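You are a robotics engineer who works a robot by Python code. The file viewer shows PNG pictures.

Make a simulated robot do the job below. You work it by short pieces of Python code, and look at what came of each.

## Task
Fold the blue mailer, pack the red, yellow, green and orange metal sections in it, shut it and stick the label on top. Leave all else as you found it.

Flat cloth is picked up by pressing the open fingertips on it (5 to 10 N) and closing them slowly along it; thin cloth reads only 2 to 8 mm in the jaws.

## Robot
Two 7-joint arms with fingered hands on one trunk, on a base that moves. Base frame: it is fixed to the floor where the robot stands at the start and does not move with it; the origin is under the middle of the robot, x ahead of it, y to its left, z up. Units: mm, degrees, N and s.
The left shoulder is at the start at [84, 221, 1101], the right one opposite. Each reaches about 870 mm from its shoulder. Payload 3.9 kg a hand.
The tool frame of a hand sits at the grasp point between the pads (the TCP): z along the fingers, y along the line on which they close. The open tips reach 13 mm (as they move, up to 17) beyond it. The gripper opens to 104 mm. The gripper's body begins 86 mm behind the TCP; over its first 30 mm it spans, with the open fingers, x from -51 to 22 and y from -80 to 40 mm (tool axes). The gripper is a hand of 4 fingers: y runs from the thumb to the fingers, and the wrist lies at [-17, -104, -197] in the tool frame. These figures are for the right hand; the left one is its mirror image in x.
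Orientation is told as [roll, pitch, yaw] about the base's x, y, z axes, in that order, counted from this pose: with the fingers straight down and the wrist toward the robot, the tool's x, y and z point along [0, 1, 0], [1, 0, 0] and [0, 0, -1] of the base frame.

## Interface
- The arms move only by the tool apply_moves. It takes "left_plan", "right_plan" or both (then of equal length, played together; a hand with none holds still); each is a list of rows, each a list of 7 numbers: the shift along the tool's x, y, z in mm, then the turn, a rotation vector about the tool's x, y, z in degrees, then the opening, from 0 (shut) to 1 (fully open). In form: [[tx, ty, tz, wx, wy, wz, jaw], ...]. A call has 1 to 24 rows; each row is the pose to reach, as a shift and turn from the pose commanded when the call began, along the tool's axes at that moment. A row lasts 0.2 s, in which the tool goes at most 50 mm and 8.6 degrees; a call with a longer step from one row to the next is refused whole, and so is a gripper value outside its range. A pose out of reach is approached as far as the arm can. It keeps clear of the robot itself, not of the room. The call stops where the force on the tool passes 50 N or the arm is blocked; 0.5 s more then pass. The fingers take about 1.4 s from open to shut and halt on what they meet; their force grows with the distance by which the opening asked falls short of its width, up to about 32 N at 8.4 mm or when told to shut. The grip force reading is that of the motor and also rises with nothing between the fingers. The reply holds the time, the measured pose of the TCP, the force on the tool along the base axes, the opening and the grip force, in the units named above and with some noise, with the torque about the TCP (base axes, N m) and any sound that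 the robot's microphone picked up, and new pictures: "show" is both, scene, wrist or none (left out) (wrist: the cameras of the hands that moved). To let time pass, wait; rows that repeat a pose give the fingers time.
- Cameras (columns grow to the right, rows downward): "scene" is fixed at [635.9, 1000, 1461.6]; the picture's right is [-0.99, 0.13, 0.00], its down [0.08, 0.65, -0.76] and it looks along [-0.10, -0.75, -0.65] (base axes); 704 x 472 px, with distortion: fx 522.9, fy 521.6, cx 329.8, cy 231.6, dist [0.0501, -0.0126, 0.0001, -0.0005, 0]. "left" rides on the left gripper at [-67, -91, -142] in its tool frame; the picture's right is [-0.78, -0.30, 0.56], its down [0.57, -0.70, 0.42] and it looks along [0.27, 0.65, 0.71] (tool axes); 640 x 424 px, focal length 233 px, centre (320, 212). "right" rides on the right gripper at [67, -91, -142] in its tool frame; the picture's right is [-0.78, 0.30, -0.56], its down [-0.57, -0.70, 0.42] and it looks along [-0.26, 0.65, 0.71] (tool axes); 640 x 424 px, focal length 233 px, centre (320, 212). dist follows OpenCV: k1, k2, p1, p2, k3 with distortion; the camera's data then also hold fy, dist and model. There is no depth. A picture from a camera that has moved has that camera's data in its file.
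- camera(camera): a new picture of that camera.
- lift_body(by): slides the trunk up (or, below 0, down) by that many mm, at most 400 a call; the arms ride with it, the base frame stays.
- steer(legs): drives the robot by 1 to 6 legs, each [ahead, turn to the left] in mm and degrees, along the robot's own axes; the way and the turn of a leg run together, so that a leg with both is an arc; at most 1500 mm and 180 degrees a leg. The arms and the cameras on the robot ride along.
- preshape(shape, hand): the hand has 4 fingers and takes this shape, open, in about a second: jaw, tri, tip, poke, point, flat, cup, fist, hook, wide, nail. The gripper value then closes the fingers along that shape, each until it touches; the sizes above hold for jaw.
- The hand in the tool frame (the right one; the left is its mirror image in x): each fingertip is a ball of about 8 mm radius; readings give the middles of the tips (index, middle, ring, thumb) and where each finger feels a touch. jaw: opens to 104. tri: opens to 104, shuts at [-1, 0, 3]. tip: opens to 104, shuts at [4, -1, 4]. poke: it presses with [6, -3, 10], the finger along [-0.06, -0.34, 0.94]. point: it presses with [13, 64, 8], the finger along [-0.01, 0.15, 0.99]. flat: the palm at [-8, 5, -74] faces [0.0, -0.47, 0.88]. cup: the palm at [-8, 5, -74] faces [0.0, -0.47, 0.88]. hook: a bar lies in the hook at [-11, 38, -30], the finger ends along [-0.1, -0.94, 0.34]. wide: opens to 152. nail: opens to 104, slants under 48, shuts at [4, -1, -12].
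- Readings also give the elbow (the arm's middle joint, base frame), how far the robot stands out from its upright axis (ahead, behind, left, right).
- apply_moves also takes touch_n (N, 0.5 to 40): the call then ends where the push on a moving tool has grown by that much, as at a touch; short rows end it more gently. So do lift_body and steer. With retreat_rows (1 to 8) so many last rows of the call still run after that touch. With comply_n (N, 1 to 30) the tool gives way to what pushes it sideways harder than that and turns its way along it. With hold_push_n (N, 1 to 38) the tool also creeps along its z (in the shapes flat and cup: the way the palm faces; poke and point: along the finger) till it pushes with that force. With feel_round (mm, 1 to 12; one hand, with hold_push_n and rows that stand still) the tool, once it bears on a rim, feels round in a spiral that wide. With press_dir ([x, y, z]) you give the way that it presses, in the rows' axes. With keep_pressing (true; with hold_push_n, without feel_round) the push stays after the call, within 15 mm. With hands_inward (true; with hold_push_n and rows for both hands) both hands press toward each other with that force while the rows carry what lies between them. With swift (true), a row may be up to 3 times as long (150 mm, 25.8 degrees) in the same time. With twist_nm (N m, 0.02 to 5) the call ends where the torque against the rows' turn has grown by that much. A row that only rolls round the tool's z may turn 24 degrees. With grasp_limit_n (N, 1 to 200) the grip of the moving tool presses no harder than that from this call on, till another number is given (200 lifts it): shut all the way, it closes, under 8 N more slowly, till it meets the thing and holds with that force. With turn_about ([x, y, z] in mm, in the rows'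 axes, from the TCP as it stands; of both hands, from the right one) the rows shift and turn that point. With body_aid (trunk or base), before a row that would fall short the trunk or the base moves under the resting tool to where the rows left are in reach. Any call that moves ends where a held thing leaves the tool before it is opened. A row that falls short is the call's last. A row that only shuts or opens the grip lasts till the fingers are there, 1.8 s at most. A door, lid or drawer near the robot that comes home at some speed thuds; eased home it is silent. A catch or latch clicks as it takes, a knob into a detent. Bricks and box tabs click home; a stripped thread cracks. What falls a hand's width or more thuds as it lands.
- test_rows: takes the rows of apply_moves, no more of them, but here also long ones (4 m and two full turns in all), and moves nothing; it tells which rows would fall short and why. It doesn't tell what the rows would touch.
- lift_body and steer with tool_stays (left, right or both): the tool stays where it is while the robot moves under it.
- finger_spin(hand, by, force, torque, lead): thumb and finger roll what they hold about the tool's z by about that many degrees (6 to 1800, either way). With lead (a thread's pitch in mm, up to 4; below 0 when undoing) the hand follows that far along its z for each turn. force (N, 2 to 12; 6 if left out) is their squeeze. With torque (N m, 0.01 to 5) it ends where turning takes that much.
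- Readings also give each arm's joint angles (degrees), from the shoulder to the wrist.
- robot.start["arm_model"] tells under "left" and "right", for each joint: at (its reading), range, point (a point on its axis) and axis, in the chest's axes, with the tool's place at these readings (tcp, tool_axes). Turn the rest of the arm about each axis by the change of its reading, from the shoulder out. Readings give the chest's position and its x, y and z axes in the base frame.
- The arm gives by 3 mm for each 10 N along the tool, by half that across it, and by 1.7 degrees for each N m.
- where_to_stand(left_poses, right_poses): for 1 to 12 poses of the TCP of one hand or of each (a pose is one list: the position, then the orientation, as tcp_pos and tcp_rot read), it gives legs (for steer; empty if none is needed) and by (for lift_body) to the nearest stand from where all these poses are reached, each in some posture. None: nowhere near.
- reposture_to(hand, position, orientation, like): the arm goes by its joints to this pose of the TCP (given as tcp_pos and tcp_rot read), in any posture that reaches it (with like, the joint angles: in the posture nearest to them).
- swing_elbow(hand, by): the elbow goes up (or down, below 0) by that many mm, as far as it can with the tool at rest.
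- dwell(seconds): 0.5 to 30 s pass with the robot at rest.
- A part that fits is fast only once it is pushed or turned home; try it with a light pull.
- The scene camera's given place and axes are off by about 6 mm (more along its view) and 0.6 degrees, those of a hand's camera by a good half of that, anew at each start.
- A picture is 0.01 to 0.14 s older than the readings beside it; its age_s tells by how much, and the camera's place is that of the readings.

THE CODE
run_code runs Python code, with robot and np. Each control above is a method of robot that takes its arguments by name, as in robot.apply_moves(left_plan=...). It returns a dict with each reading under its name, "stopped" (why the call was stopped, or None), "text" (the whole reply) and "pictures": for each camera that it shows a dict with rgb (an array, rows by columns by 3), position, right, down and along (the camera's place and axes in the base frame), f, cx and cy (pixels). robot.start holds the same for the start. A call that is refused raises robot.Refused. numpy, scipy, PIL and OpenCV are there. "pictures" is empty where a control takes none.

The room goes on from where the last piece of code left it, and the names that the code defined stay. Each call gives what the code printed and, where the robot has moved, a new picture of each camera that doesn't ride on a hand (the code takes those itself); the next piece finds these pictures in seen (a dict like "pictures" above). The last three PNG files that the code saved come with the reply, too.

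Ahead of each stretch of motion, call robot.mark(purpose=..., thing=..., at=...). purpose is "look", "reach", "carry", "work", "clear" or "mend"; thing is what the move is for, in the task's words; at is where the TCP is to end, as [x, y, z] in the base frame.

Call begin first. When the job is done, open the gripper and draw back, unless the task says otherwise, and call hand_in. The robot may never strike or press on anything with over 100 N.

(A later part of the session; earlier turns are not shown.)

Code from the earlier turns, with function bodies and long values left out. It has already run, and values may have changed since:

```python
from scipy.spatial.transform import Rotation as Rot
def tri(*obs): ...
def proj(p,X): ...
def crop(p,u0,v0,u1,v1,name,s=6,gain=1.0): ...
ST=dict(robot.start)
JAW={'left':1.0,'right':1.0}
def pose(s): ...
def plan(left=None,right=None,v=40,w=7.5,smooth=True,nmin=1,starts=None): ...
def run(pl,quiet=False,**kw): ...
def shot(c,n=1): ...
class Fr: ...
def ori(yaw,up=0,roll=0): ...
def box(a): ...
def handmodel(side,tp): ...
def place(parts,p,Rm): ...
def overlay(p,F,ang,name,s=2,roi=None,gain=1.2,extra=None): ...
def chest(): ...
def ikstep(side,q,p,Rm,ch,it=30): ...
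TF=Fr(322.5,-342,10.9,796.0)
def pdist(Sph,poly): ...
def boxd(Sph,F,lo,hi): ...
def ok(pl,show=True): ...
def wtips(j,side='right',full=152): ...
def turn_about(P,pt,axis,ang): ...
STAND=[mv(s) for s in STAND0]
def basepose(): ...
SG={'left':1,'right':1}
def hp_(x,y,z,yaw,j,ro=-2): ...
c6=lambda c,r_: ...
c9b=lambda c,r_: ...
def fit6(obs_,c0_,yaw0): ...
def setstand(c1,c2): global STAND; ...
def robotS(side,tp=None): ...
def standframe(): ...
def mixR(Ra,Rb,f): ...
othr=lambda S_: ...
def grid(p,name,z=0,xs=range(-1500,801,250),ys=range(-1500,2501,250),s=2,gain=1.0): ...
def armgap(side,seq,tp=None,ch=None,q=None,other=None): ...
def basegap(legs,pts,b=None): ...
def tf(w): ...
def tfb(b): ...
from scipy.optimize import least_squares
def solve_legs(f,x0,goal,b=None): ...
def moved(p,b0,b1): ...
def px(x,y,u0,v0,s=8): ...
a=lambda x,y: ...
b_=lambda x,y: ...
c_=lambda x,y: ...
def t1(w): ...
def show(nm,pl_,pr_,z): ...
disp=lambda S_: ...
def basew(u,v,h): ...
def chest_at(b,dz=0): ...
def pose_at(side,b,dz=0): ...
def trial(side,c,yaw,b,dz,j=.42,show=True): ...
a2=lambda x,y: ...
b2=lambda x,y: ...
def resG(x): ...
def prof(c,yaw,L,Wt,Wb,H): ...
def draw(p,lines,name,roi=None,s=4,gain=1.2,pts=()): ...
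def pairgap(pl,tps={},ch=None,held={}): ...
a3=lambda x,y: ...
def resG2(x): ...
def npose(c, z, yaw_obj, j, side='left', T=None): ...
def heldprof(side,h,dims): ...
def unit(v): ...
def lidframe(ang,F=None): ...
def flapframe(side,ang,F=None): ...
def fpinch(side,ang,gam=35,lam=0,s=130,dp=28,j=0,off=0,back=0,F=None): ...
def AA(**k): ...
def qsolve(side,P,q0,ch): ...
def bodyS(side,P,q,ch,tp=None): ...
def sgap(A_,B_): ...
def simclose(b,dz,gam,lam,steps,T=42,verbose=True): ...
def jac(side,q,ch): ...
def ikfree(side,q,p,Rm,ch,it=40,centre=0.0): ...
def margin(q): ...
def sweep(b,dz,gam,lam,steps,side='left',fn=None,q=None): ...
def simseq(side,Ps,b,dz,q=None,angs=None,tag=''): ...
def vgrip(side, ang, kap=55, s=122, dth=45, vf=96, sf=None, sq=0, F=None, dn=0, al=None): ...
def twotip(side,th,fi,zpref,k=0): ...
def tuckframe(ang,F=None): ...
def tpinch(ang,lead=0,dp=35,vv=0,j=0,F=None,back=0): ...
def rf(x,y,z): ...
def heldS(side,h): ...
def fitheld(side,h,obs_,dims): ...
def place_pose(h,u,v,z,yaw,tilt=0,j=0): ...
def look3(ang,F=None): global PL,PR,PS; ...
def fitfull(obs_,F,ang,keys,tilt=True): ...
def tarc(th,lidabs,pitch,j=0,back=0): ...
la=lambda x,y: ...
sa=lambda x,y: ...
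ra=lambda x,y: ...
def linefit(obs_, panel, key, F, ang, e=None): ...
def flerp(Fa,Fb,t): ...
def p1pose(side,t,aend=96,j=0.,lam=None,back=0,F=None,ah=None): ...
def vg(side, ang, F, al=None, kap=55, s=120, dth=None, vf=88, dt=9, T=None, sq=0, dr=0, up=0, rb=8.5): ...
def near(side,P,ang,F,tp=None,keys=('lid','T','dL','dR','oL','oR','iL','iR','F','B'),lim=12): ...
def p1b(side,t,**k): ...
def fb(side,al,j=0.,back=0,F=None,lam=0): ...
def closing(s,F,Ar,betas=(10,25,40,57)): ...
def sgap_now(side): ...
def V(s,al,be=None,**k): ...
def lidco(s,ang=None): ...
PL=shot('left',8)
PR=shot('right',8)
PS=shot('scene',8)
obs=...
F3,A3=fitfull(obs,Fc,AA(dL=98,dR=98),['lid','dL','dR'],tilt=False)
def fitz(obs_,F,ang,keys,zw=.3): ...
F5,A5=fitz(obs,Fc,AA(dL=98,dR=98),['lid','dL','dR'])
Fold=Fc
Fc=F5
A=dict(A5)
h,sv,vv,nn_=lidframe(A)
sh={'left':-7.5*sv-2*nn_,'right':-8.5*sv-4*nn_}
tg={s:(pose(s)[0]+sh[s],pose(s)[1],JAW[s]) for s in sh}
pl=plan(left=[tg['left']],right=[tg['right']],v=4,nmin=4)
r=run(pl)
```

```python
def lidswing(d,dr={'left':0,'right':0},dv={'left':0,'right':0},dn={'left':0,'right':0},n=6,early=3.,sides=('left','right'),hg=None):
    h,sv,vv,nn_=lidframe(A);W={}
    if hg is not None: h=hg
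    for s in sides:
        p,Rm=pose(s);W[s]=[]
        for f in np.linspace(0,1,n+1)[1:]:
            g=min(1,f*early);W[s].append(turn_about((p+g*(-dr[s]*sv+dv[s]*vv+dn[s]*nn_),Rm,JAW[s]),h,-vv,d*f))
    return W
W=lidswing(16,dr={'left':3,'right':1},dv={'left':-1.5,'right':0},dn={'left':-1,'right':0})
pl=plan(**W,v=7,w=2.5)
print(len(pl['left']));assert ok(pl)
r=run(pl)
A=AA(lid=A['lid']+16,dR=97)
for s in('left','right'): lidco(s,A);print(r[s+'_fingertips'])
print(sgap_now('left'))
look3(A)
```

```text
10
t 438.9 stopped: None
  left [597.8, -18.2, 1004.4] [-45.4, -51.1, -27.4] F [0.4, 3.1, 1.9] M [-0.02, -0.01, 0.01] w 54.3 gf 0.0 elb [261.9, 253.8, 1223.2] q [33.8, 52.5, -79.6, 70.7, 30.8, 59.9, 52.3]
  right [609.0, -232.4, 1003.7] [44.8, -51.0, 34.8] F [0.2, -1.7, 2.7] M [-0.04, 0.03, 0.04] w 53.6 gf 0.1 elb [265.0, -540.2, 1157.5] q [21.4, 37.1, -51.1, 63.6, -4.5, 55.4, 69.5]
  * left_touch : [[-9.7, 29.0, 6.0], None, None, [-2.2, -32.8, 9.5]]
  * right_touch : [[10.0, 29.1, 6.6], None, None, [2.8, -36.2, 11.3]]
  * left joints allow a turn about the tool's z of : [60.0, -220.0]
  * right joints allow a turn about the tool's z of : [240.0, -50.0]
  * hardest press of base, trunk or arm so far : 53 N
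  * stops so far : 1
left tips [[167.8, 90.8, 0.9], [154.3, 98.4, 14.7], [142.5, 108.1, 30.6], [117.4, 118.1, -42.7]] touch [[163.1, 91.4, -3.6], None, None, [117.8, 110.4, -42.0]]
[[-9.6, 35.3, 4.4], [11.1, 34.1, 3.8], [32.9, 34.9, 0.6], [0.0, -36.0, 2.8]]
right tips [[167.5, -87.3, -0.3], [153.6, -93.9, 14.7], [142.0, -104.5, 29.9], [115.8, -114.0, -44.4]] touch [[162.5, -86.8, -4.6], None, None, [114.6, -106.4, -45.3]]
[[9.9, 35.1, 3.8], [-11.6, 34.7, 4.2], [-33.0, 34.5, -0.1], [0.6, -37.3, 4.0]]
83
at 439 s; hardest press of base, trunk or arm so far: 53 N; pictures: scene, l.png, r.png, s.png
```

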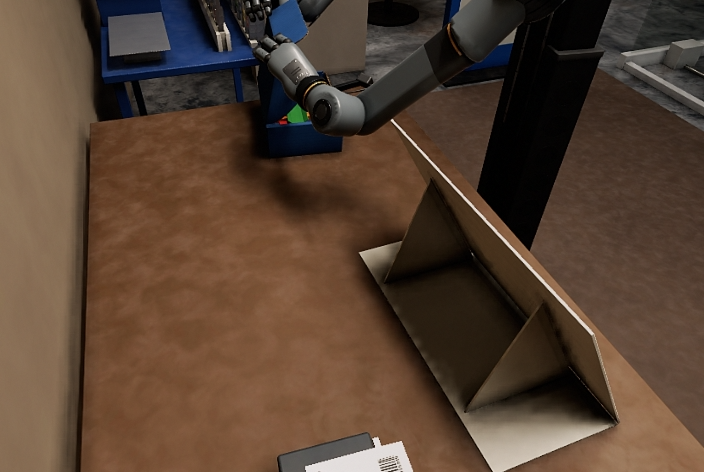

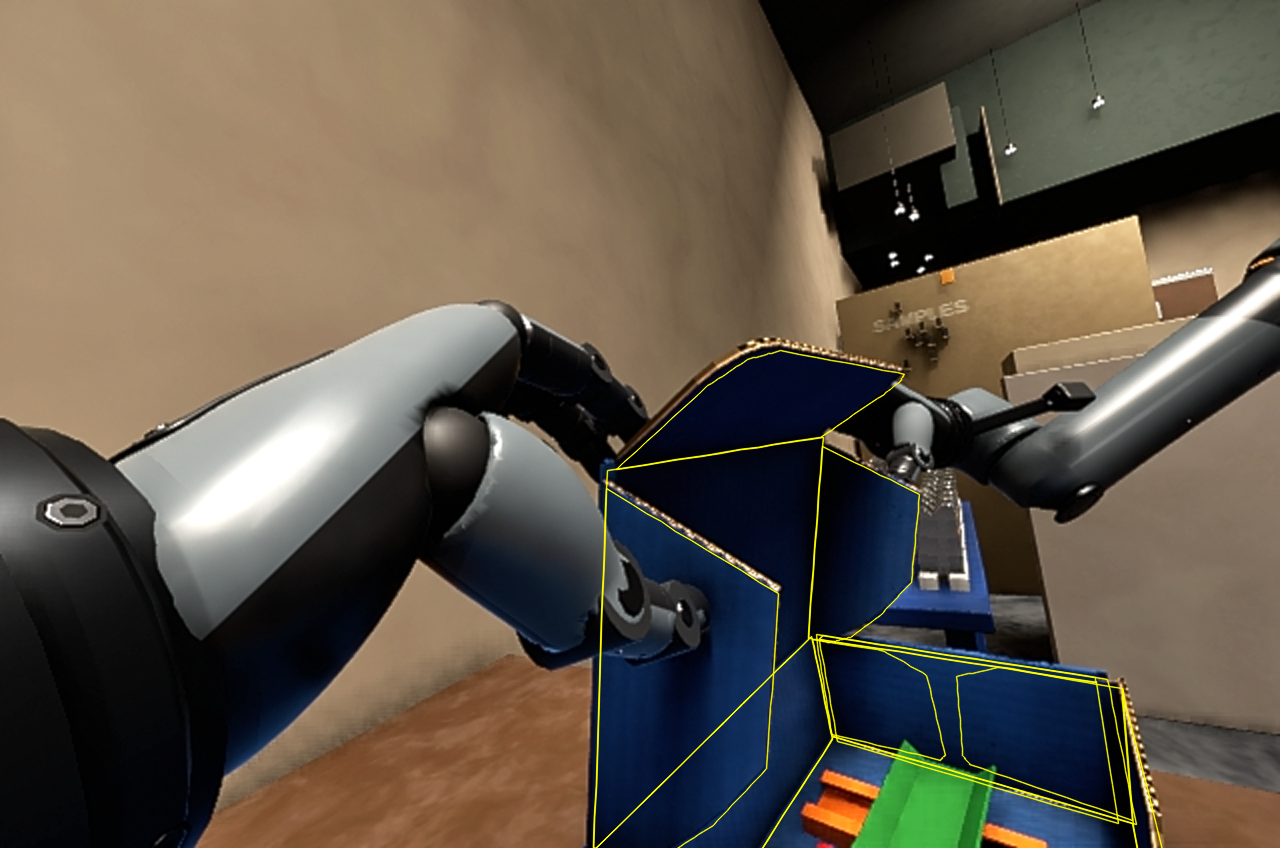

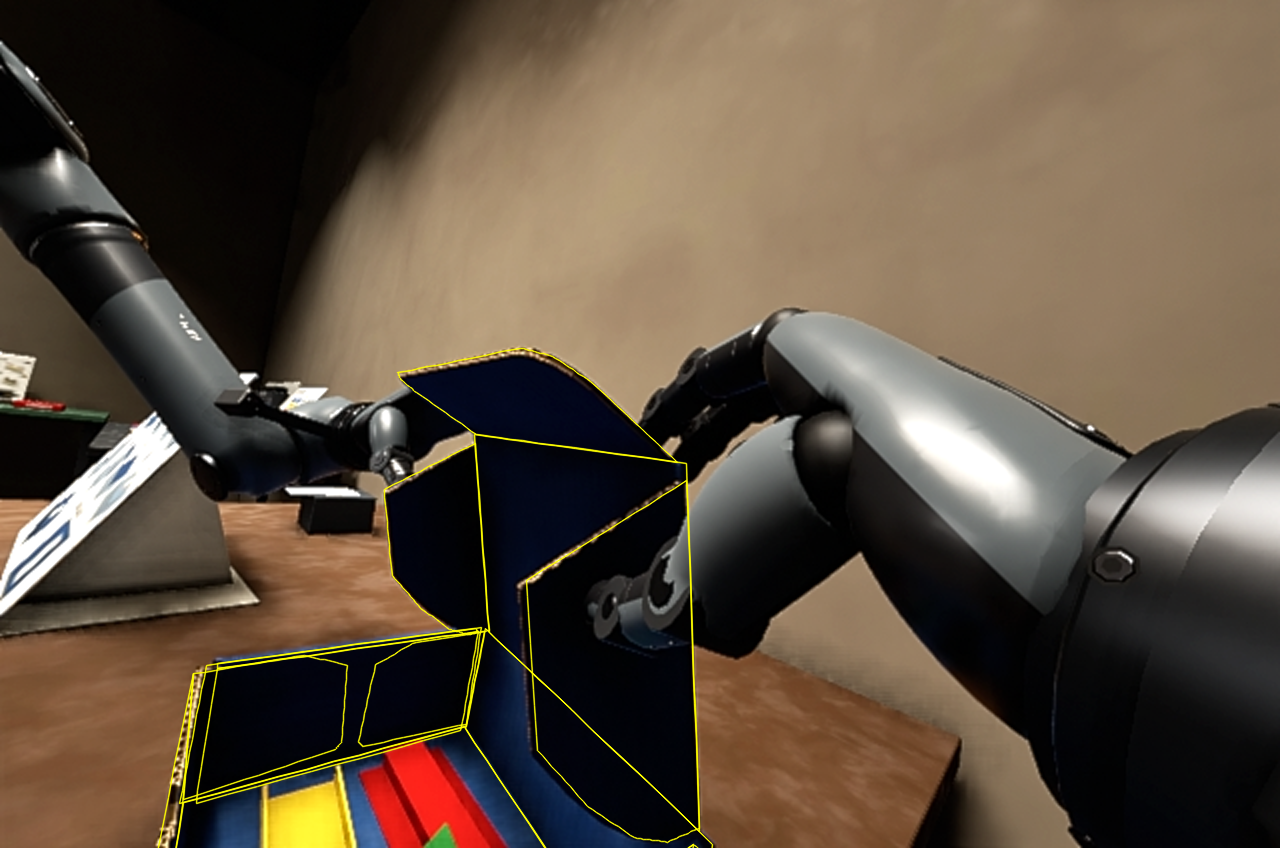

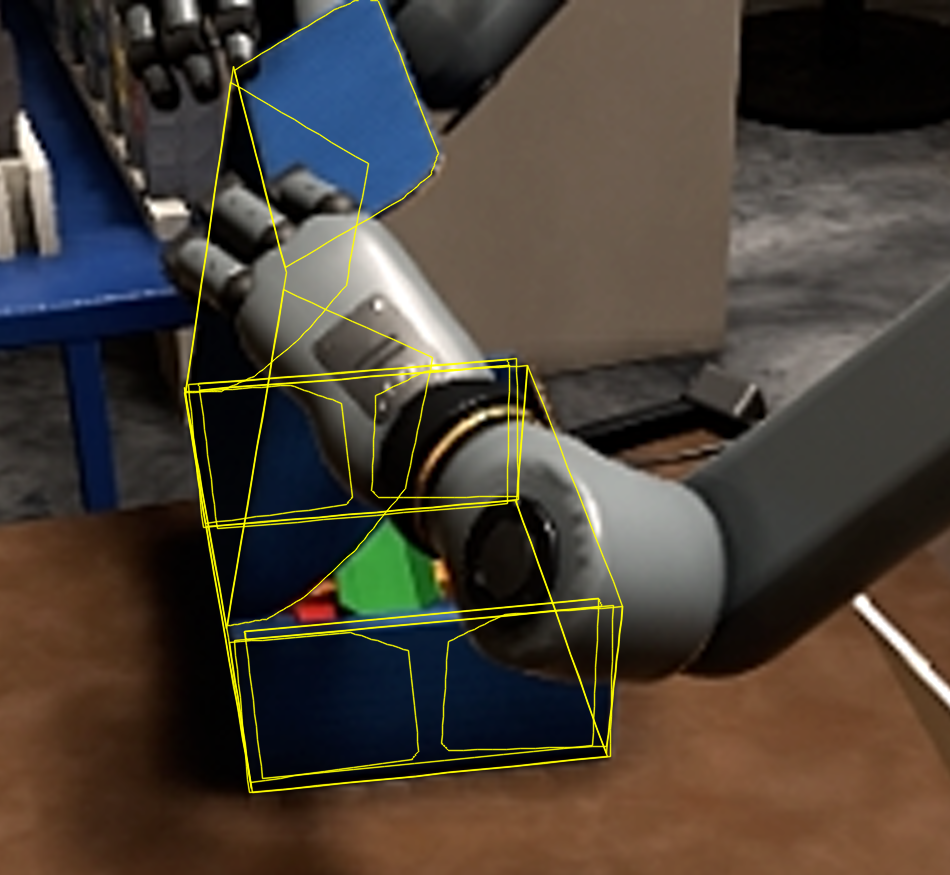

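```python
W=lidswing(30,dr={'left':0.5,'right':0},dv={'left':-1,'right':0},n=10)
pl=plan(**W,v=12,w=4)
print(len(pl['left']));assert ok(pl)
def clear_arm(side,seq,every=1,ch=None,q=None):
    q=np.array(ST[side+'_joint angles']) if q is None else q;ch=ch or chest();out=[]
    for i,P in enumerate(seq):
        q,e,pts=ikstep(side,q,P[0],P[1],ch)
        if i%every==0 or i==len(seq)-1:
            H=bodyS(side,P,q,ch);al_=np.concatenate(list(H.values()))
            out.append((i,round(float(min(pdist(al_,P_).min() for P_ in STAND))),round(float(boxd(al_,TF,[0,0,-40],[760,1330,0]))),round(float(margin(q).min())),round(float(e))))
    return out,q
for s in W: print(s,clear_arm(s,pl[s],3))
for s in W: print(s,near(s,pl[s][-1],AA(lid=A['lid']+30),Fc))
```

```text
11
left ([(0, 83, 136, 55, 0), (3, 85, 121, 52, 0), (6, 86, 95, 45, 0), (9, 86, 68, 38, 0), (10, 86, 64, 37, 0)], array([ 25.4,  45.2, -77.2,  61.3,  23.9,  78.3,  22.2]))
right ([(0, 554, 160, 60, 0), (3, 549, 146, 56, 0), (6, 544, 125, 49, 0), (9, 540, 106, 42, 0), (10, 539, 104, 41, 0)], array([ 14.6,  30.2, -47.8,  55.4,  -8.3,  74.2,  36. ]))
left [(-4, 'index', 'T'), (-2, 'index', 'lid'), (-1, 'thumb', 'dL'), (6, 'middle', 'lid'), (7, 'middle', 'T')]
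right [(-4, 'index', 'T'), (-4, 'thumb', 'dR'), (-2, 'index', 'lid'), (5, 'middle', 'lid'), (6, 'middle', 'T')]
at 439 s; hardest press of base, trunk or arm so far: 53 N; pictures: scene
```

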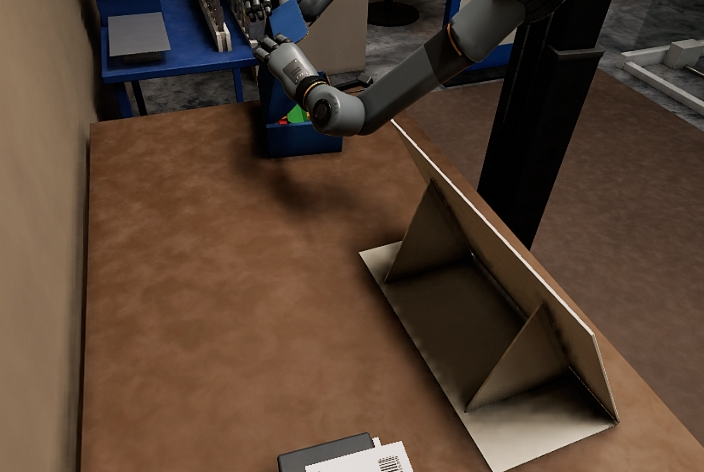

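```python
robot.mark(purpose='work',thing='lid of the blue mailer',at=pl['right'][-1][0].tolist())
r=run(pl,touch_n=12)
if not r['stopped']: A=AA(lid=A['lid']+30)
for s in('left','right'): lidco(s,A);print(r[s+'_fingertips'])
print(sgap_now('left'))
PR=shot('right',4);PS=shot('scene',4);PL=shot('left',4)
overlay(PL,Fc,A,'l.png',4,(280,150,600,424),gain=2.2);overlay(PR,Fc,A,'r.png',4,(60,150,380,424),gain=2.6);overlay(PS,Fc,A,'s.png',6,(230,0,400,175))
```

```text
t 442.5 stopped: None
  left [536.6, -23.4, 960.2] [4.8, -70.9, -72.3] F [-0.5, 2.5, 4.7] M [-0.02, -0.02, -0.04] w 53.0 gf 0.1 elb [235.0, 225.9, 1175.9] q [24.8, 44.2, -76.6, 60.0, 23.4, 78.8, 22.4]
  right [549.9, -233.9, 962.3] [-5.9, -70.3, 80.1] F [-0.3, -2.0, -0.8] M [-0.06, 0.0, 0.0] w 52.4 gf 0.0 elb [232.7, -511.8, 1127.7] q [14.7, 29.9, -48.0, 55.1, -8.2, 74.2, 35.7]
  * left_touch : [[-9.4, 29.0, 5.6], None, None, [-0.5, -31.7, 9.1]]
  * right_touch : [[9.9, 28.2, 6.6], None, None, [2.6, -34.5, 9.9]]
  * left joints allow a turn about the tool's z of : [200.0, -80.0]
  * right joints allow a turn about the tool's z of : [250.0, -360.0]
  * hardest press of base, trunk or arm so far : 53 N
  * stops so far : 1
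left tips [[167.5, 89.0, -0.9], [154.0, 96.7, 12.8], [142.2, 106.4, 28.7], [118.1, 115.1, -43.8]] touch [[162.8, 90.0, -5.3], None, None, [117.4, 109.0, -42.0]]
[[-9.6, 35.3, 4.4], [11.1, 34.1, 3.8], [32.9, 34.9, 0.6], [-0.2, -34.5, 3.3]]
right tips [[166.8, -86.1, 0.0], [154.2, -92.3, 16.2], [142.6, -103.0, 31.3], [118.3, -112.9, -41.1]] touch [[162.4, -85.4, -3.7], None, None, [116.7, -105.4, -42.5]]
[[9.8, 33.4, 4.0], [-11.6, 34.7, 4.2], [-33.0, 34.5, -0.1], [0.2, -35.0, 2.5]]
87
at 443 s; hardest press of base, trunk or arm so far: 53 N; pictures: scene, l.png, r.png, s.png
```

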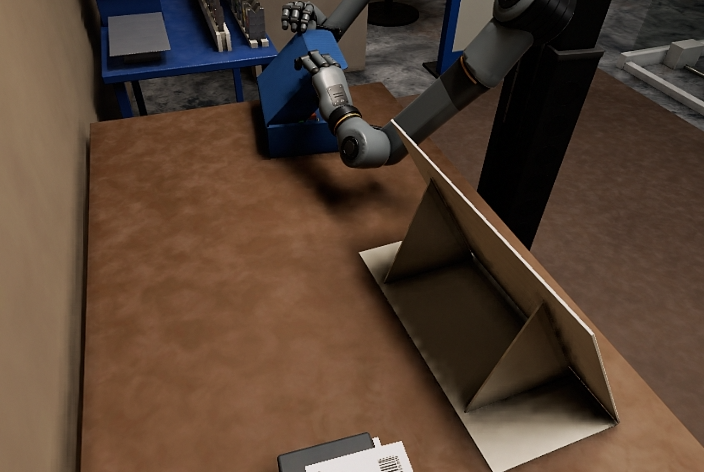

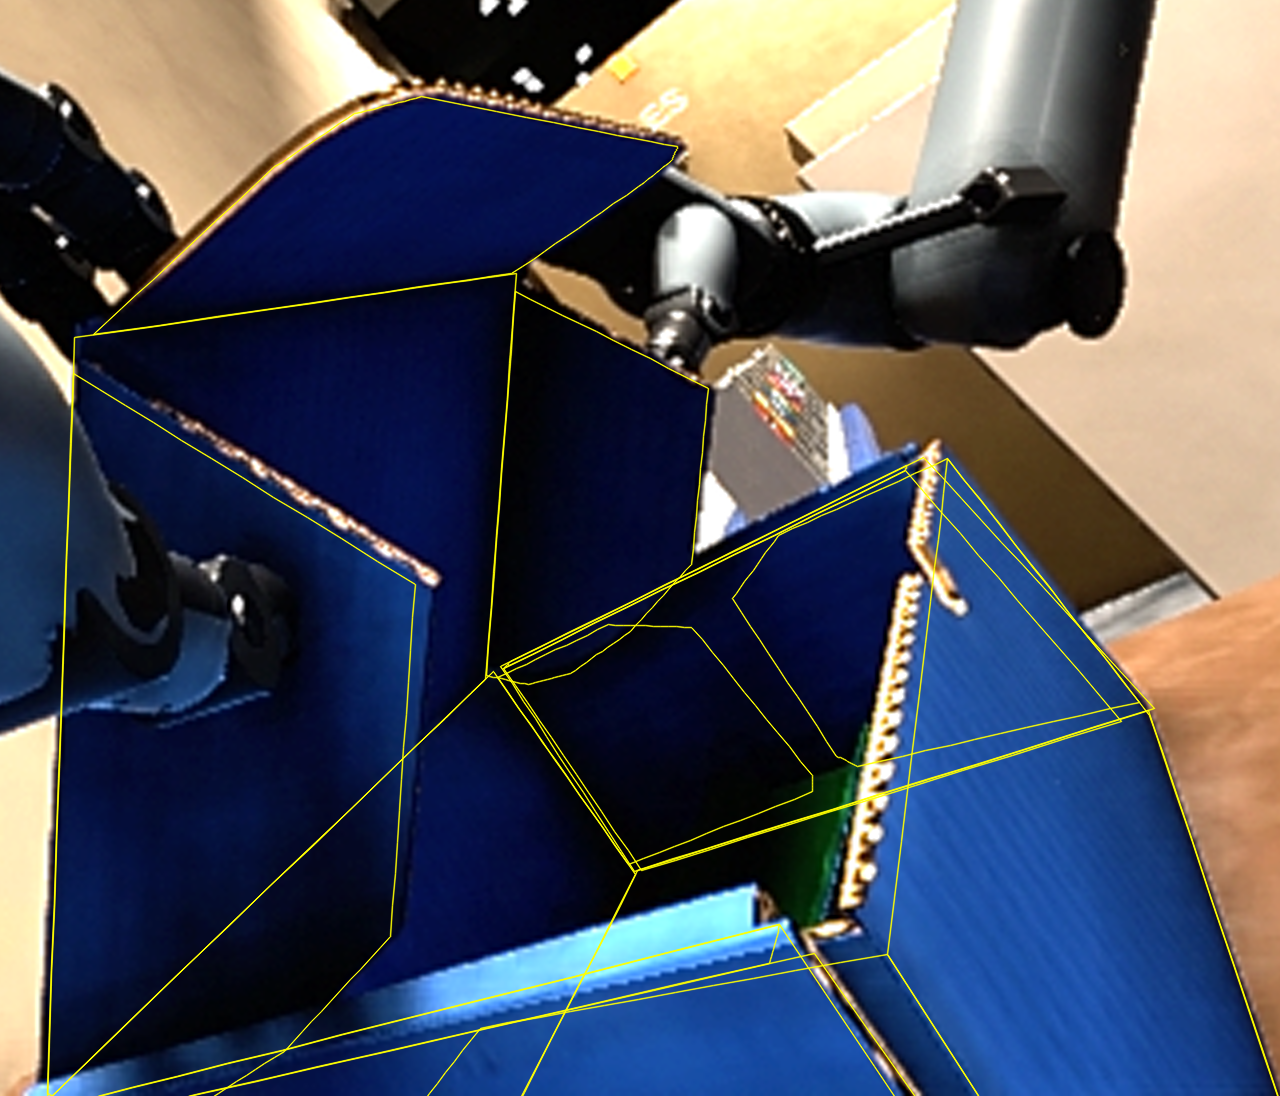

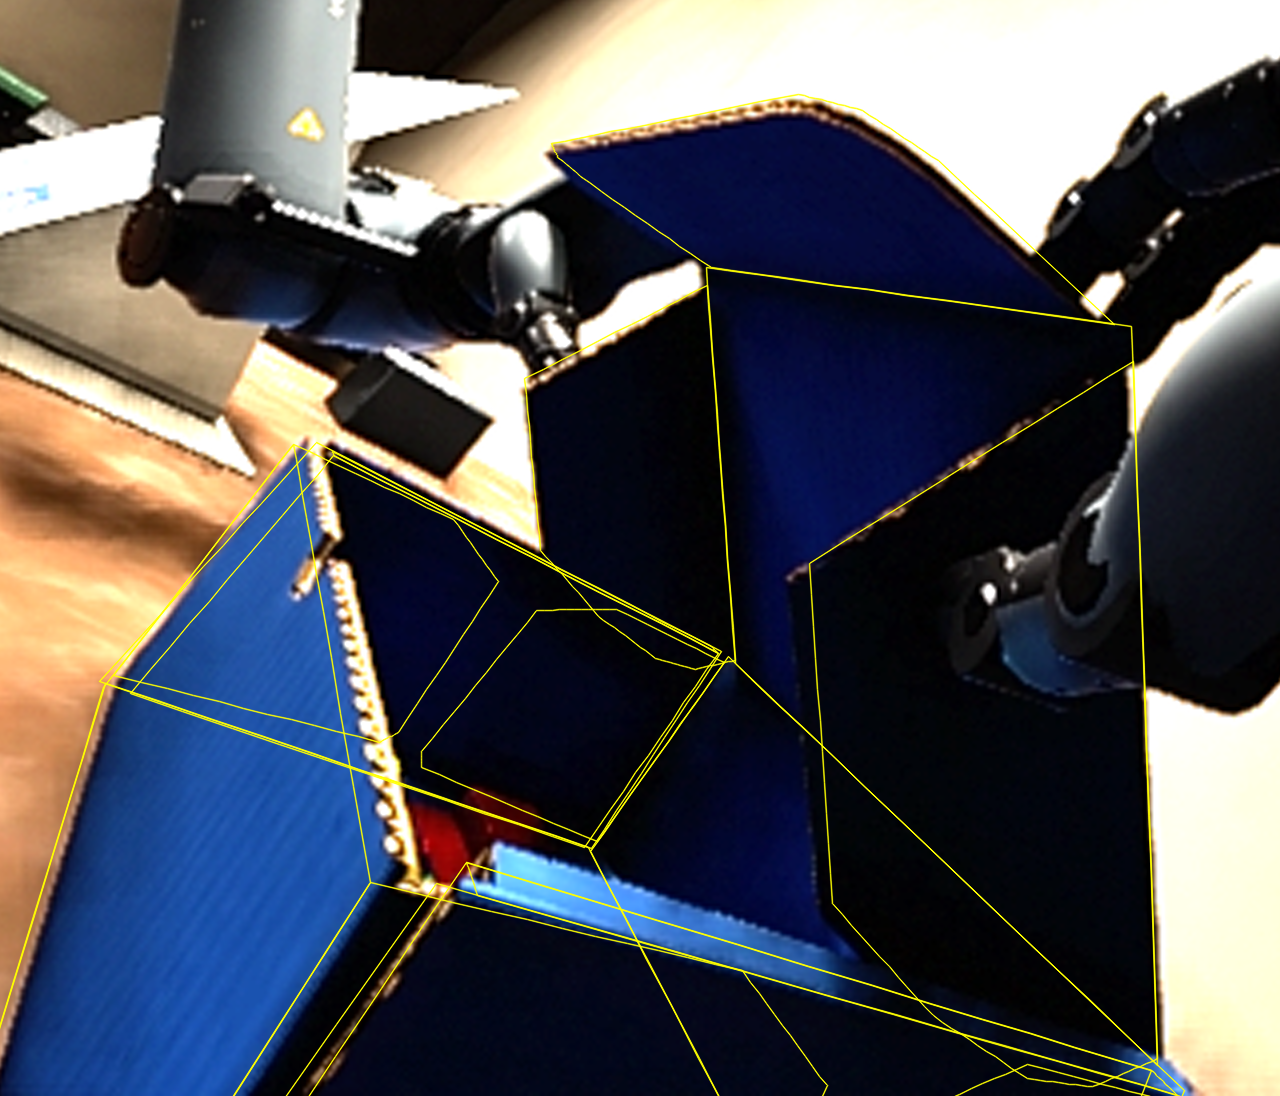

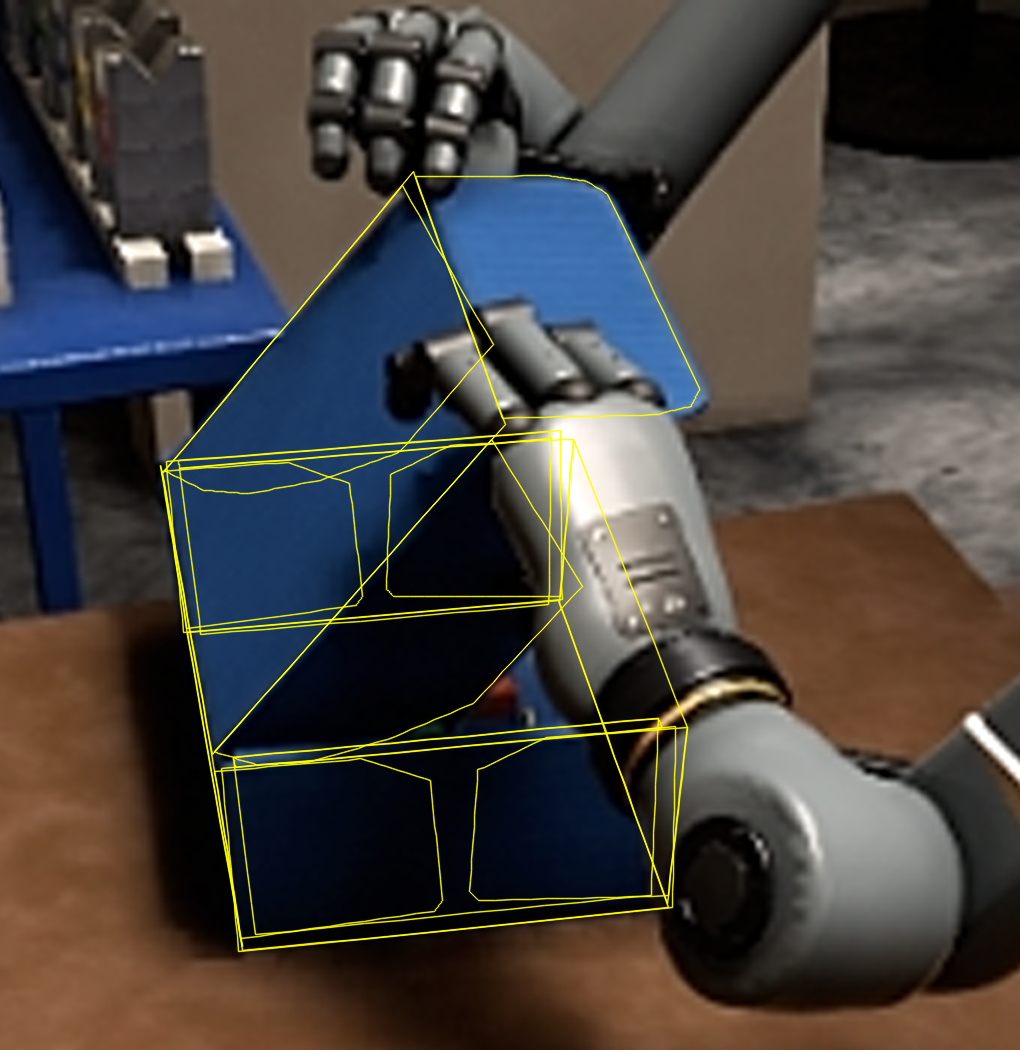

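```python
crop(PL,440,240,600,424,'l.png',7,1.6);crop(PR,60,240,220,424,'r.png',7,1.6)
print([m for m in dir(Fc) if not m.startswith('_')])
```

```text
['R', 'l', 'o', 'th', 'w']
at 443 s; hardest press of base, trunk or arm so far: 53 N; pictures: l.png, r.png
```

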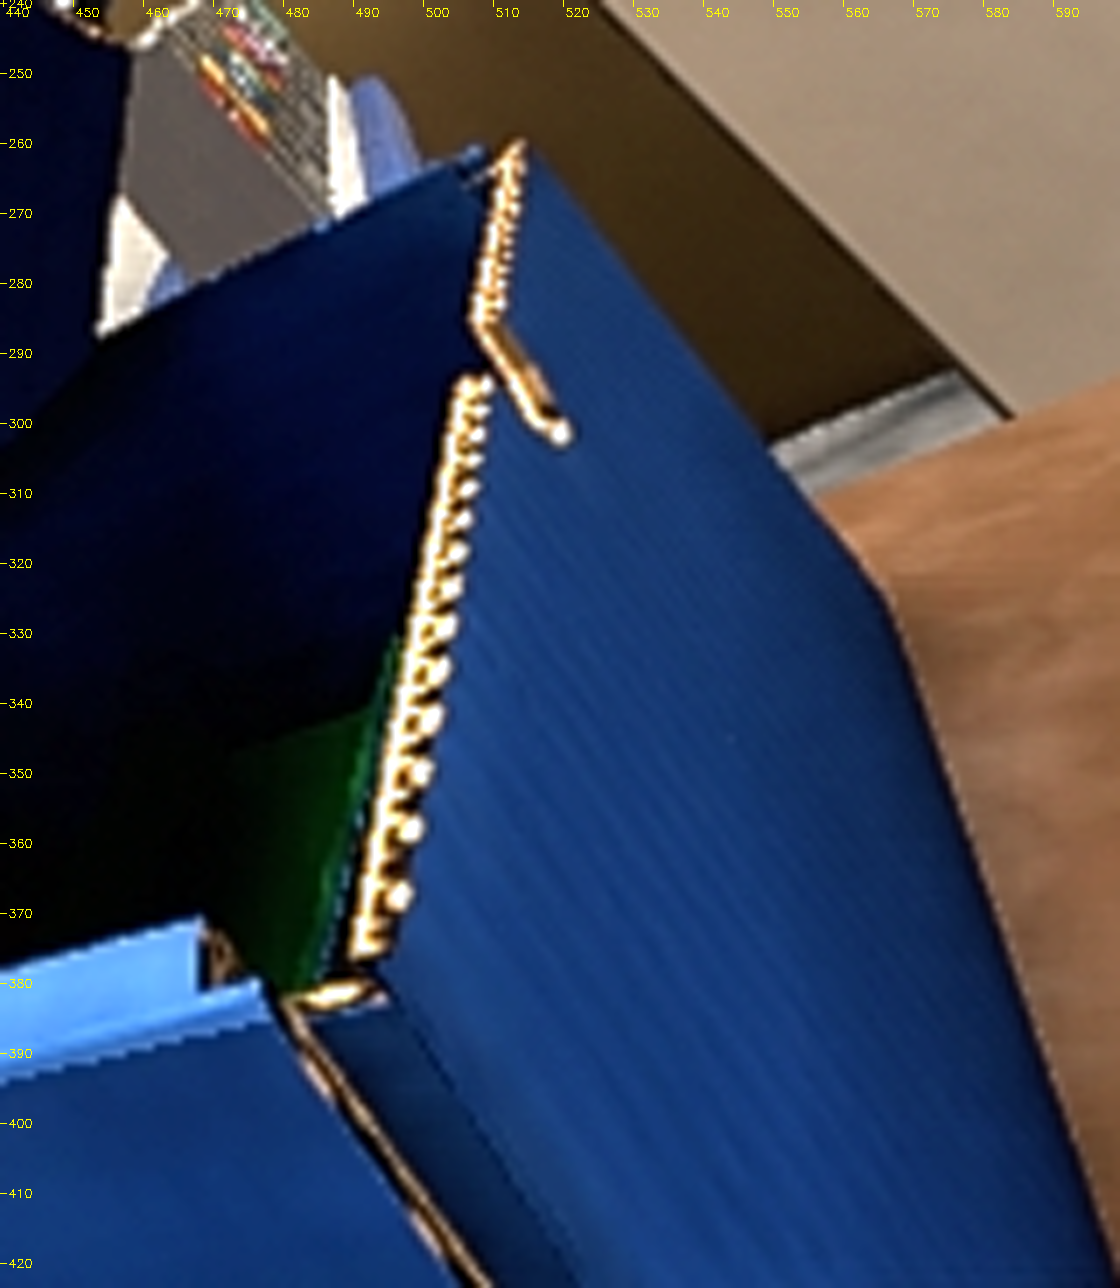

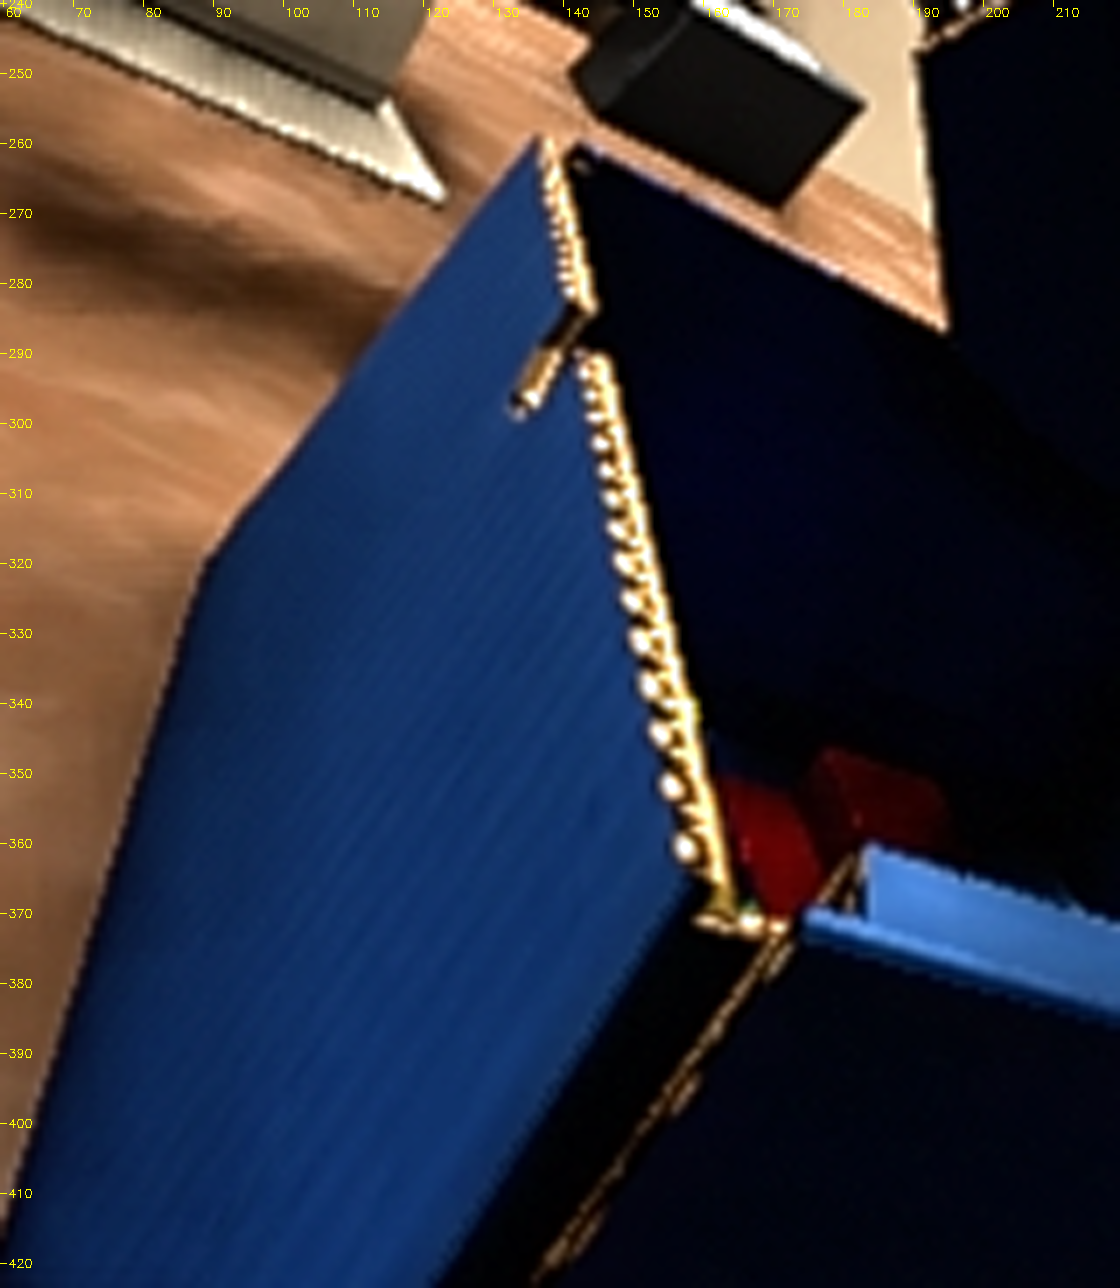

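```python
a=lambda x,y:(PL,*px(x,y,440,240,7));b=lambda x,y:(PR,*px(x,y,60,240,7))
for nm,l,r_ in [('front top left',(368,965),(546,138)),('front top right',(516,143),(718,905)),('notch left',(472,380),(580,308)),('notch right',(488,322),(592,354)),('notch bottom',(558,432),(520,408))]:
    x,e=tri(a(*l),b(*r_));print(nm,Fc.l(x).round(1),e)
a=lambda x,y:(PL,*px(x,y,280,150,4));b=lambda x,y:(PR,*px(x,y,60,150,4))
for nm,l,r_ in [('dL5',(438,580),(528,385)),('dR5',(708,388),(790,578)),('tuck tip L',(425,88),(552,152)),('tuck tip R',(684,146),(800,103))]:
    x,e=tri(a(*l),b(*r_));print(nm,Fc.l(x).round(1),e)
B=box(A);print(B['dL'][5].round(1),B['dR'][5].round(1),B['T'].round(1))
print(r['text'][-700:])
```

```text
front top left [-86.  119.   78.7] [0.6, 0.6]
front top right [ -87.8 -128.5   79.7] [0.2, 0.2]
notch left [-87.1   6.1  79.2] [0.0, 0.0]
notch right [-87.7 -15.7  79.5] [0.2, 0.2]
notch bottom [-87.6  -4.7  69.2] [0.5, 0.5]
dL5 [-51.9  96.2 124.6] [0.2, 0.2]
dR5 [ -53.  -104.1  124. ] [1.8, 1.8]
tuck tip L [-96.9  89.7 188.8] [2.0, 2.0]
tuck tip R [-97.3 -91.  188.3] [1.1, 1.1]
[-52.3 103.1 125.9] [ -52.6 -105.7  125.6] [[ -24.1 -109.   193.8]
 [ -77.1 -109.   190.6]
 [ -91.  -103.   189.8]
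 [ -97.   -89.   189.5]
 [ -97.    89.   189.5]
 [ -91.   103.   189.8]
 [ -77.1  109.   190.6]
 [ -24.1  109.   193.8]]
_fingertips: [[9.8, 33.4, 4.0], [-11.6, 34.7, 4.2], [-33.0, 34.5, -0.1], [0.2, -35.0, 2.5]]
right_touch: [[9.9, 28.2, 6.6], -, -, [2.6, -34.5, 9.9]]
right_joint angles: [14.7, 29.9, -48.0, 55.1, -8.2, 74.2, 35.7]
right_elbow: [232.7, -511.8, 1127.7]
left joints allow a turn about the tool's z of: [200.0, -80.0]
right joints allow a turn about the tool's z of: [250.0, -360.0]
trunk travel left (down, up): [-827.0, 113.0]
robot x, y, heading: [55.5, -174.9, 2.3]
stands out: [539.0, 235.0, 459.0, 419.0]
chest position: [50.9, -176.1, 1379.6]
chest axes: [[0.9992, 0.0397, 0.0006], [-0.0397, 0.9992, 0.0001], [-0.0006, -0.0001, 1.0]]
hardest press of base, trunk or arm so far: 53 N
stops so far: 1
at 443 s; hardest press of base, trunk or arm so far: 53 N; pictures: none, as the robot has not moved
```

```python
A['F']=86.0
def BE(be,**k): return AA(lid=be+90-A['B'],**k)
def be_now(): return A['lid']-90+A['B']
print('beta',be_now())
def thumbout(s,P,ang,deg):
    T=wtips(P[2],s);fi=P[0]+P[1]@T[0];th=P[0]+P[1]@T[3];h,sv,vv,nn_=lidframe(ang)
    ax=unit(np.cross(th-fi,SG[s]*vv));return turn_about(P,fi,ax,deg)
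d1=55-be_now()
W=lidswing(d1,n=4)
for s in W:
    W[s][-2]=thumbout(s,W[s][-2],BE(52),4);W[s][-1]=thumbout(s,W[s][-1],BE(55),14)
    for P,be in zip(W[s],np.linspace(be_now(),55,5)[1:]): print(s,round(be),near(s,P,BE(be,dL=91,dR=91),Fc))
pl1=plan(**W,v=12,w=4);print(len(pl1['left']),ok(pl1))
Q={}
for s in W: o,Q[s]=clear_arm(s,pl1[s],2);print(s,o)
def tuckpose(be,T,sf=125,j=None,vc=-2,gap=0,F=None,yaw=0):
    F=F or Fc;j=JAW['right'] if j is None else j;an=BE(be,T=T);h,sv,vv,n=lidframe(an,F);C,td,_,tn=tuckframe(an,F)
    Tp=wtips(j,'right');f=(Tp[0]+Tp[1])/2;f[0]=0;t=Tp[3];D=np.linalg.norm(f-t)
    fi=h+sv*sf+n*(9+gap)+vv*vc;b=C+tn*(9+gap)+vv*vc-fi;d=-b@td+np.sqrt((b@td)**2-b@b+D*D);th=fi+b+td*d
    y=unit(fi-th);a=unit(f-t);x=np.array([1.,0,0]);Rm=np.c_[vv,y,np.cross(vv,y)]@np.c_[x,a,np.cross(x,a)].T
    return (fi-Rm@f,Rm,j),d
for be,T in[(55,52),(56,75),(58,103),(63,103),(67,103)]:
    P,d=tuckpose(be,T);print(be,T,'d %.0f'%d,Fc.l(P[0]).round(),'pitch %.0f'%np.degrees(np.arcsin(P[1][2,1])),near('right',P,BE(be,T=T,dL=91,dR=91),Fc))
```

```text
beta 43.39999999999999
left 46 [(-7, 'thumb', 'dL'), (-5, 'index', 'T'), (-2, 'index', 'lid'), (4, 'middle', 'lid'), (5, 'middle', 'T')]
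left 49 [(-7, 'thumb', 'dL'), (-5, 'index', 'T'), (-2, 'index', 'lid'), (4, 'middle', 'lid'), (5, 'middle', 'T')]
left 52 [(-5, 'index', 'T'), (-3, 'thumb', 'dL'), (-2, 'index', 'lid'), (4, 'middle', 'lid'), (5, 'middle', 'T')]
left 55 [(-5, 'index', 'T'), (-2, 'index', 'lid'), (5, 'middle', 'lid'), (6, 'middle', 'T'), (7, 'thumb', 'dL')]
right 46 [(-9, 'thumb', 'dR'), (-3, 'index', 'T'), (-1, 'index', 'lid'), (7, 'middle', 'T'), (7, 'middle', 'lid')]
right 49 [(-9, 'thumb', 'dR'), (-3, 'index', 'T'), (-1, 'index', 'lid'), (7, 'middle', 'T'), (7, 'middle', 'lid')]
right 52 [(-6, 'thumb', 'dR'), (-3, 'index', 'T'), (-1, 'index', 'lid'), (7, 'middle', 'lid'), (8, 'middle', 'T')]
right 55 [(-3, 'index', 'T'), (-1, 'index', 'lid'), (4, 'thumb', 'dR'), (7, 'middle', 'lid'), (8, 'middle', 'T')]
8 True
left [(0, 88, 63, 37, 0), (2, 88, 46, 32, 0), (4, 82, 56, 37, 0), (6, 77, 77, 46, 0), (7, 75, 82, 48, 0)]
right [(0, 538, 103, 41, 0), (2, 536, 93, 37, 0), (4, 534, 95, 41, 0), (6, 534, 106, 49, 0), (7, 534, 109, 51, 0)]
55 52 d 34 [-45.  -2. 166.] pitch -8 [(-1, 'middle', 'lid'), (-1, 'thumb', 'T'), (0, 'index', 'lid'), (3, 'ring', 'lid')]
56 75 d 39 [-48.  -2. 155.] pitch 7 [(-1, 'middle', 'lid'), (-1, 'thumb', 'T'), (0, 'index', 'lid'), (2, 'ring', 'lid')]
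58 103 d 52 [-47.  -2. 137.] pitch 32 [(-1, 'middle', 'lid'), (-1, 'thumb', 'T'), (0, 'index', 'lid'), (1, 'ring', 'lid')]
63 103 d 52 [-52.  -2. 125.] pitch 37 [(-1, 'middle', 'lid'), (-1, 'thumb', 'T'), (0, 'index', 'lid'), (1, 'ring', 'lid')]
67 103 d 52 [-55.  -2. 115.] pitch 41 [(-1, 'middle', 'lid'), (-1, 'thumb', 'T'), (0, 'index', 'lid'), (1, 'ring', 'lid'), (7, 'thumb', 'F')]
at 443 s; hardest press of base, trunk or arm so far: 53 N; pictures: scene
```

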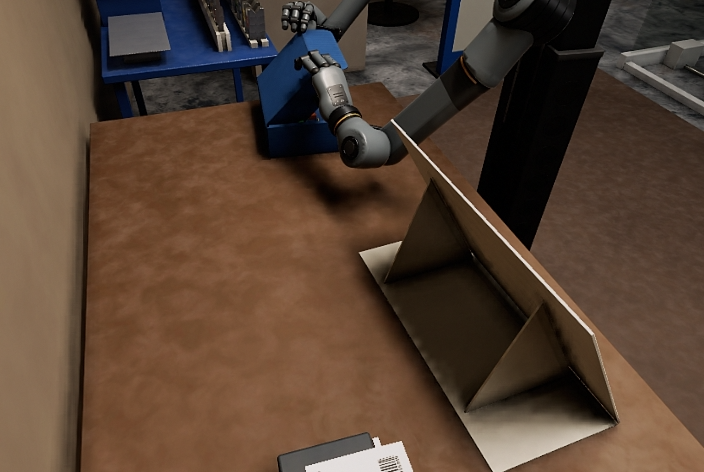

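```python
an55=BE(55,T=52,dL=91,dR=91)
P0=W['right'][-1];Pt,_=tuckpose(55,52,sf=127,gap=1)
def rel(P,d): return (P[0]+Fc.R@np.array(d,float),P[1],P[2])
def mixP(P,Q_,f): return (P[0]*(1-f)+Q_[0]*f,mixR(P[1],Q_[1],f),P[2]*(1-f)+Q_[2]*f)
print(Fc.l(P0[0]).round(),Fc.l(Pt[0]).round(),np.degrees(Rot.from_matrix(P0[1].T@Pt[1]).magnitude()))
def atl(P,l): return (Fc.w(np.array(l,float)),P[1],P[2])
wr=[atl(mixP(P0,Pt,.15),[-32,-117,165]),atl(mixP(P0,Pt,.45),[-38,-108,192]),atl(mixP(P0,Pt,.8),[-44,-55,198]),rel(Pt,[0,0,14]),Pt]
st={'right':P0}
plr=plan(right=wr,starts=st,v=30,w=7.5)
print(len(plr['right']))
for i,P in enumerate(plr['right']): print(i,Fc.l(P[0]).round(),near('right',P,an55,Fc)[:4])
o,qr=clear_arm('right',plr['right'],3,q=Q['right']);print(o,qr)
```

```text
[ -41. -111.  151.] [-47.  -2. 167.] 103.53744885305426
18
0 [ -41. -111.  151.] [(-3, 'index', 'T'), (-1, 'index', 'lid'), (4, 'thumb', 'dR'), (7, 'middle', 'lid')]
1 [ -39. -112.  153.] [(-1, 'index', 'T'), (-1, 'index', 'lid'), (6, 'thumb', 'dR')]
2 [ -35. -115.  158.] [(4, 'index', 'T'), (4, 'index', 'lid'), (10, 'thumb', 'dR')]
3 [ -32. -117.  164.] []
4 [ -32. -117.  171.] []
5 [ -34. -115.  179.] []
6 [ -35. -113.  186.] []
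7 [ -37. -110.  191.] [(8, 'thumb', 'lid'), (9, 'thumb', 'T')]
8 [ -39. -106.  193.] [(6, 'thumb', 'T'), (9, 'thumb', 'lid')]
9 [-40. -99. 195.] [(5, 'thumb', 'T')]
10 [-41. -89. 196.] [(8, 'thumb', 'T')]
11 [-42. -77. 197.] []
12 [-43. -64. 198.] []
13 [-44. -49. 198.] []
14 [-46. -27. 194.] []
15 [-47.  -6. 187.] []
16 [-47.  -2. 177.] [(8, 'middle', 'lid'), (9, 'index', 'lid'), (9, 'thumb', 'T')]
17 [-47.  -2. 167.] [(0, 'middle', 'lid'), (0, 'thumb', 'T'), (1, 'index', 'lid'), (4, 'ring', 'lid')]
[(0, 534, 109, 51, 0), (3, 540, 124, 62, 0), (6, 537, 149, 41, 0), (9, 526, 166, 28, 0), (12, 487, 177, 24, 0), (15, 387, 169, 31, 0), (17, 372, 147, 30, 0)] [ 25.3  21.  -62.1 104.8   3.8 -85.2  69.9]
at 443 s; hardest press of base, trunk or arm so far: 53 N; pictures: none, as the robot has not moved
```

```python
Pt,_=tuckpose(55,52,sf=127,gap=2)
wr=[atl(mixP(P0,Pt,.15),[-32,-118,167]),atl(mixP(P0,Pt,.42),[-38,-113,199]),atl(mixP(P0,Pt,.8),[-44,-55,202]),rel(Pt,[0,0,14]),Pt]
plr=plan(right=wr,starts=st,v=30,w=7.5)
print([ (i,near('right',P,an55,Fc)[:1]) for i,P in enumerate(plr['right']) if near('right',P,an55,Fc)])
PL0=W['left'][-1]
for yaw,up,roll in[(-84,0,0),(-84,10,0),(-84,10,8),(-84,10,-8),(-84,20,-8),(-84,20,8)]:
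    Rm=ori(Fc.th+yaw,up,roll);P=(Fc.w(np.array([108,25,55.])),Rm,.6)
    H=place(handmodel('left',wtips(.6,'left')),P[0],P[1]);B={k:Fc.w(v) for k,v in box(an55).items() if k in('B','lid')}
    print(yaw,up,roll,Fc.l(P[0]+wtips(.6,'left')@Rm.T).round().tolist(),near('left',P,an55,Fc,lim=25)[:5])
    q,e,pts=qsolve('left',P,Q['left'],chest());al_=np.concatenate(list(bodyS('left',P,q,chest()).values()));print('   ',q.round(),margin(q).min().round(),round(e),pts[3].round(),pts[5].round(),round(min(pdist(al_,P_).min() for P_ in STAND)))
```

```text
[(0, [(-3, 'index', 'T')]), (1, [(-1, 'index', 'T')]), (2, [(5, 'index', 'T')]), (16, [(9, 'middle', 'lid')]), (17, [(1, 'middle', 'lid')])]
-84 0 0 [[102.0, -29.0, 52.0], [125.0, -27.0, 51.0], [148.0, -25.0, 55.0], [102.0, 78.0, 53.0]] [(5, 'thumb', 'B'), (5, 'thumb', 'lid'), (6, 'index', 'B'), (6, 'index', 'lid')]
    [  64.   10. -147.   18.   38.   50.   66.] 0.0 47 [ 376.   48. 1231.] [ 676.    2. 1055.] 242
-84 10 0 [[102.0, -29.0, 61.0], [125.0, -27.0, 60.0], [148.0, -24.0, 64.0], [103.0, 77.0, 43.0]] [(4, 'thumb', 'B'), (4, 'thumb', 'lid'), (6, 'index', 'B'), (6, 'index', 'lid')]
    [  63.   11. -147.   22.   55.   54.   53.] 0.0 73 [ 369.   52. 1220.] [ 669.   29. 1039.] 228
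-84 10 8 [[103.0, -29.0, 59.0], [125.0, -27.0, 62.0], [147.0, -23.0, 69.0], [103.0, 77.0, 43.0]] [(0, 'thumb', 'B'), (0, 'thumb', 'lid'), (3, 'index', 'B'), (3, 'index', 'lid'), (8, 'cam', 'dL')]
    [  57.   22. -111.   32.    8.   39.   52.] 30.0 0 [ 366.  103. 1226.] [ 642.   35. 1024.] 184
-84 10 -8 [[102.0, -29.0, 63.0], [124.0, -27.0, 59.0], [147.0, -25.0, 59.0], [102.0, 77.0, 43.0]] [(8, 'index', 'B'), (8, 'index', 'lid'), (8, 'thumb', 'B'), (9, 'thumb', 'lid')]
    [  61.    8. -147.   11.   62.   65.   64.] 0.0 129 [ 383.   58. 1244.] [ 682.   36. 1058.] 243
-84 20 -8 [[102.0, -27.0, 72.0], [124.0, -26.0, 68.0], [147.0, -23.0, 69.0], [102.0, 74.0, 34.0]] [(7, 'index', 'B'), (7, 'index', 'lid'), (9, 'thumb', 'B'), (9, 'thumb', 'lid')]
    [  60.    9. -147.   16.   66.   68.   56.] 0.0 116 [ 390.   70. 1258.] [ 663.   50. 1036.] 231
-84 20 8 [[103.0, -28.0, 69.0], [125.0, -25.0, 71.0], [147.0, -20.0, 78.0], [103.0, 74.0, 34.0]] [(-3, 'thumb', 'B'), (-3, 'thumb', 'lid'), (5, 'index', 'B'), (5, 'index', 'lid'), (8, 'cam', 'dL')]
    [  53.   14. -121.   16.   30.   53.   43.] 14.0 0 [ 348.   71. 1195.] [637.  63. 997.] 192
at 443 s; hardest press of base, trunk or arm so far: 53 N; pictures: none, as the robot has not moved
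```

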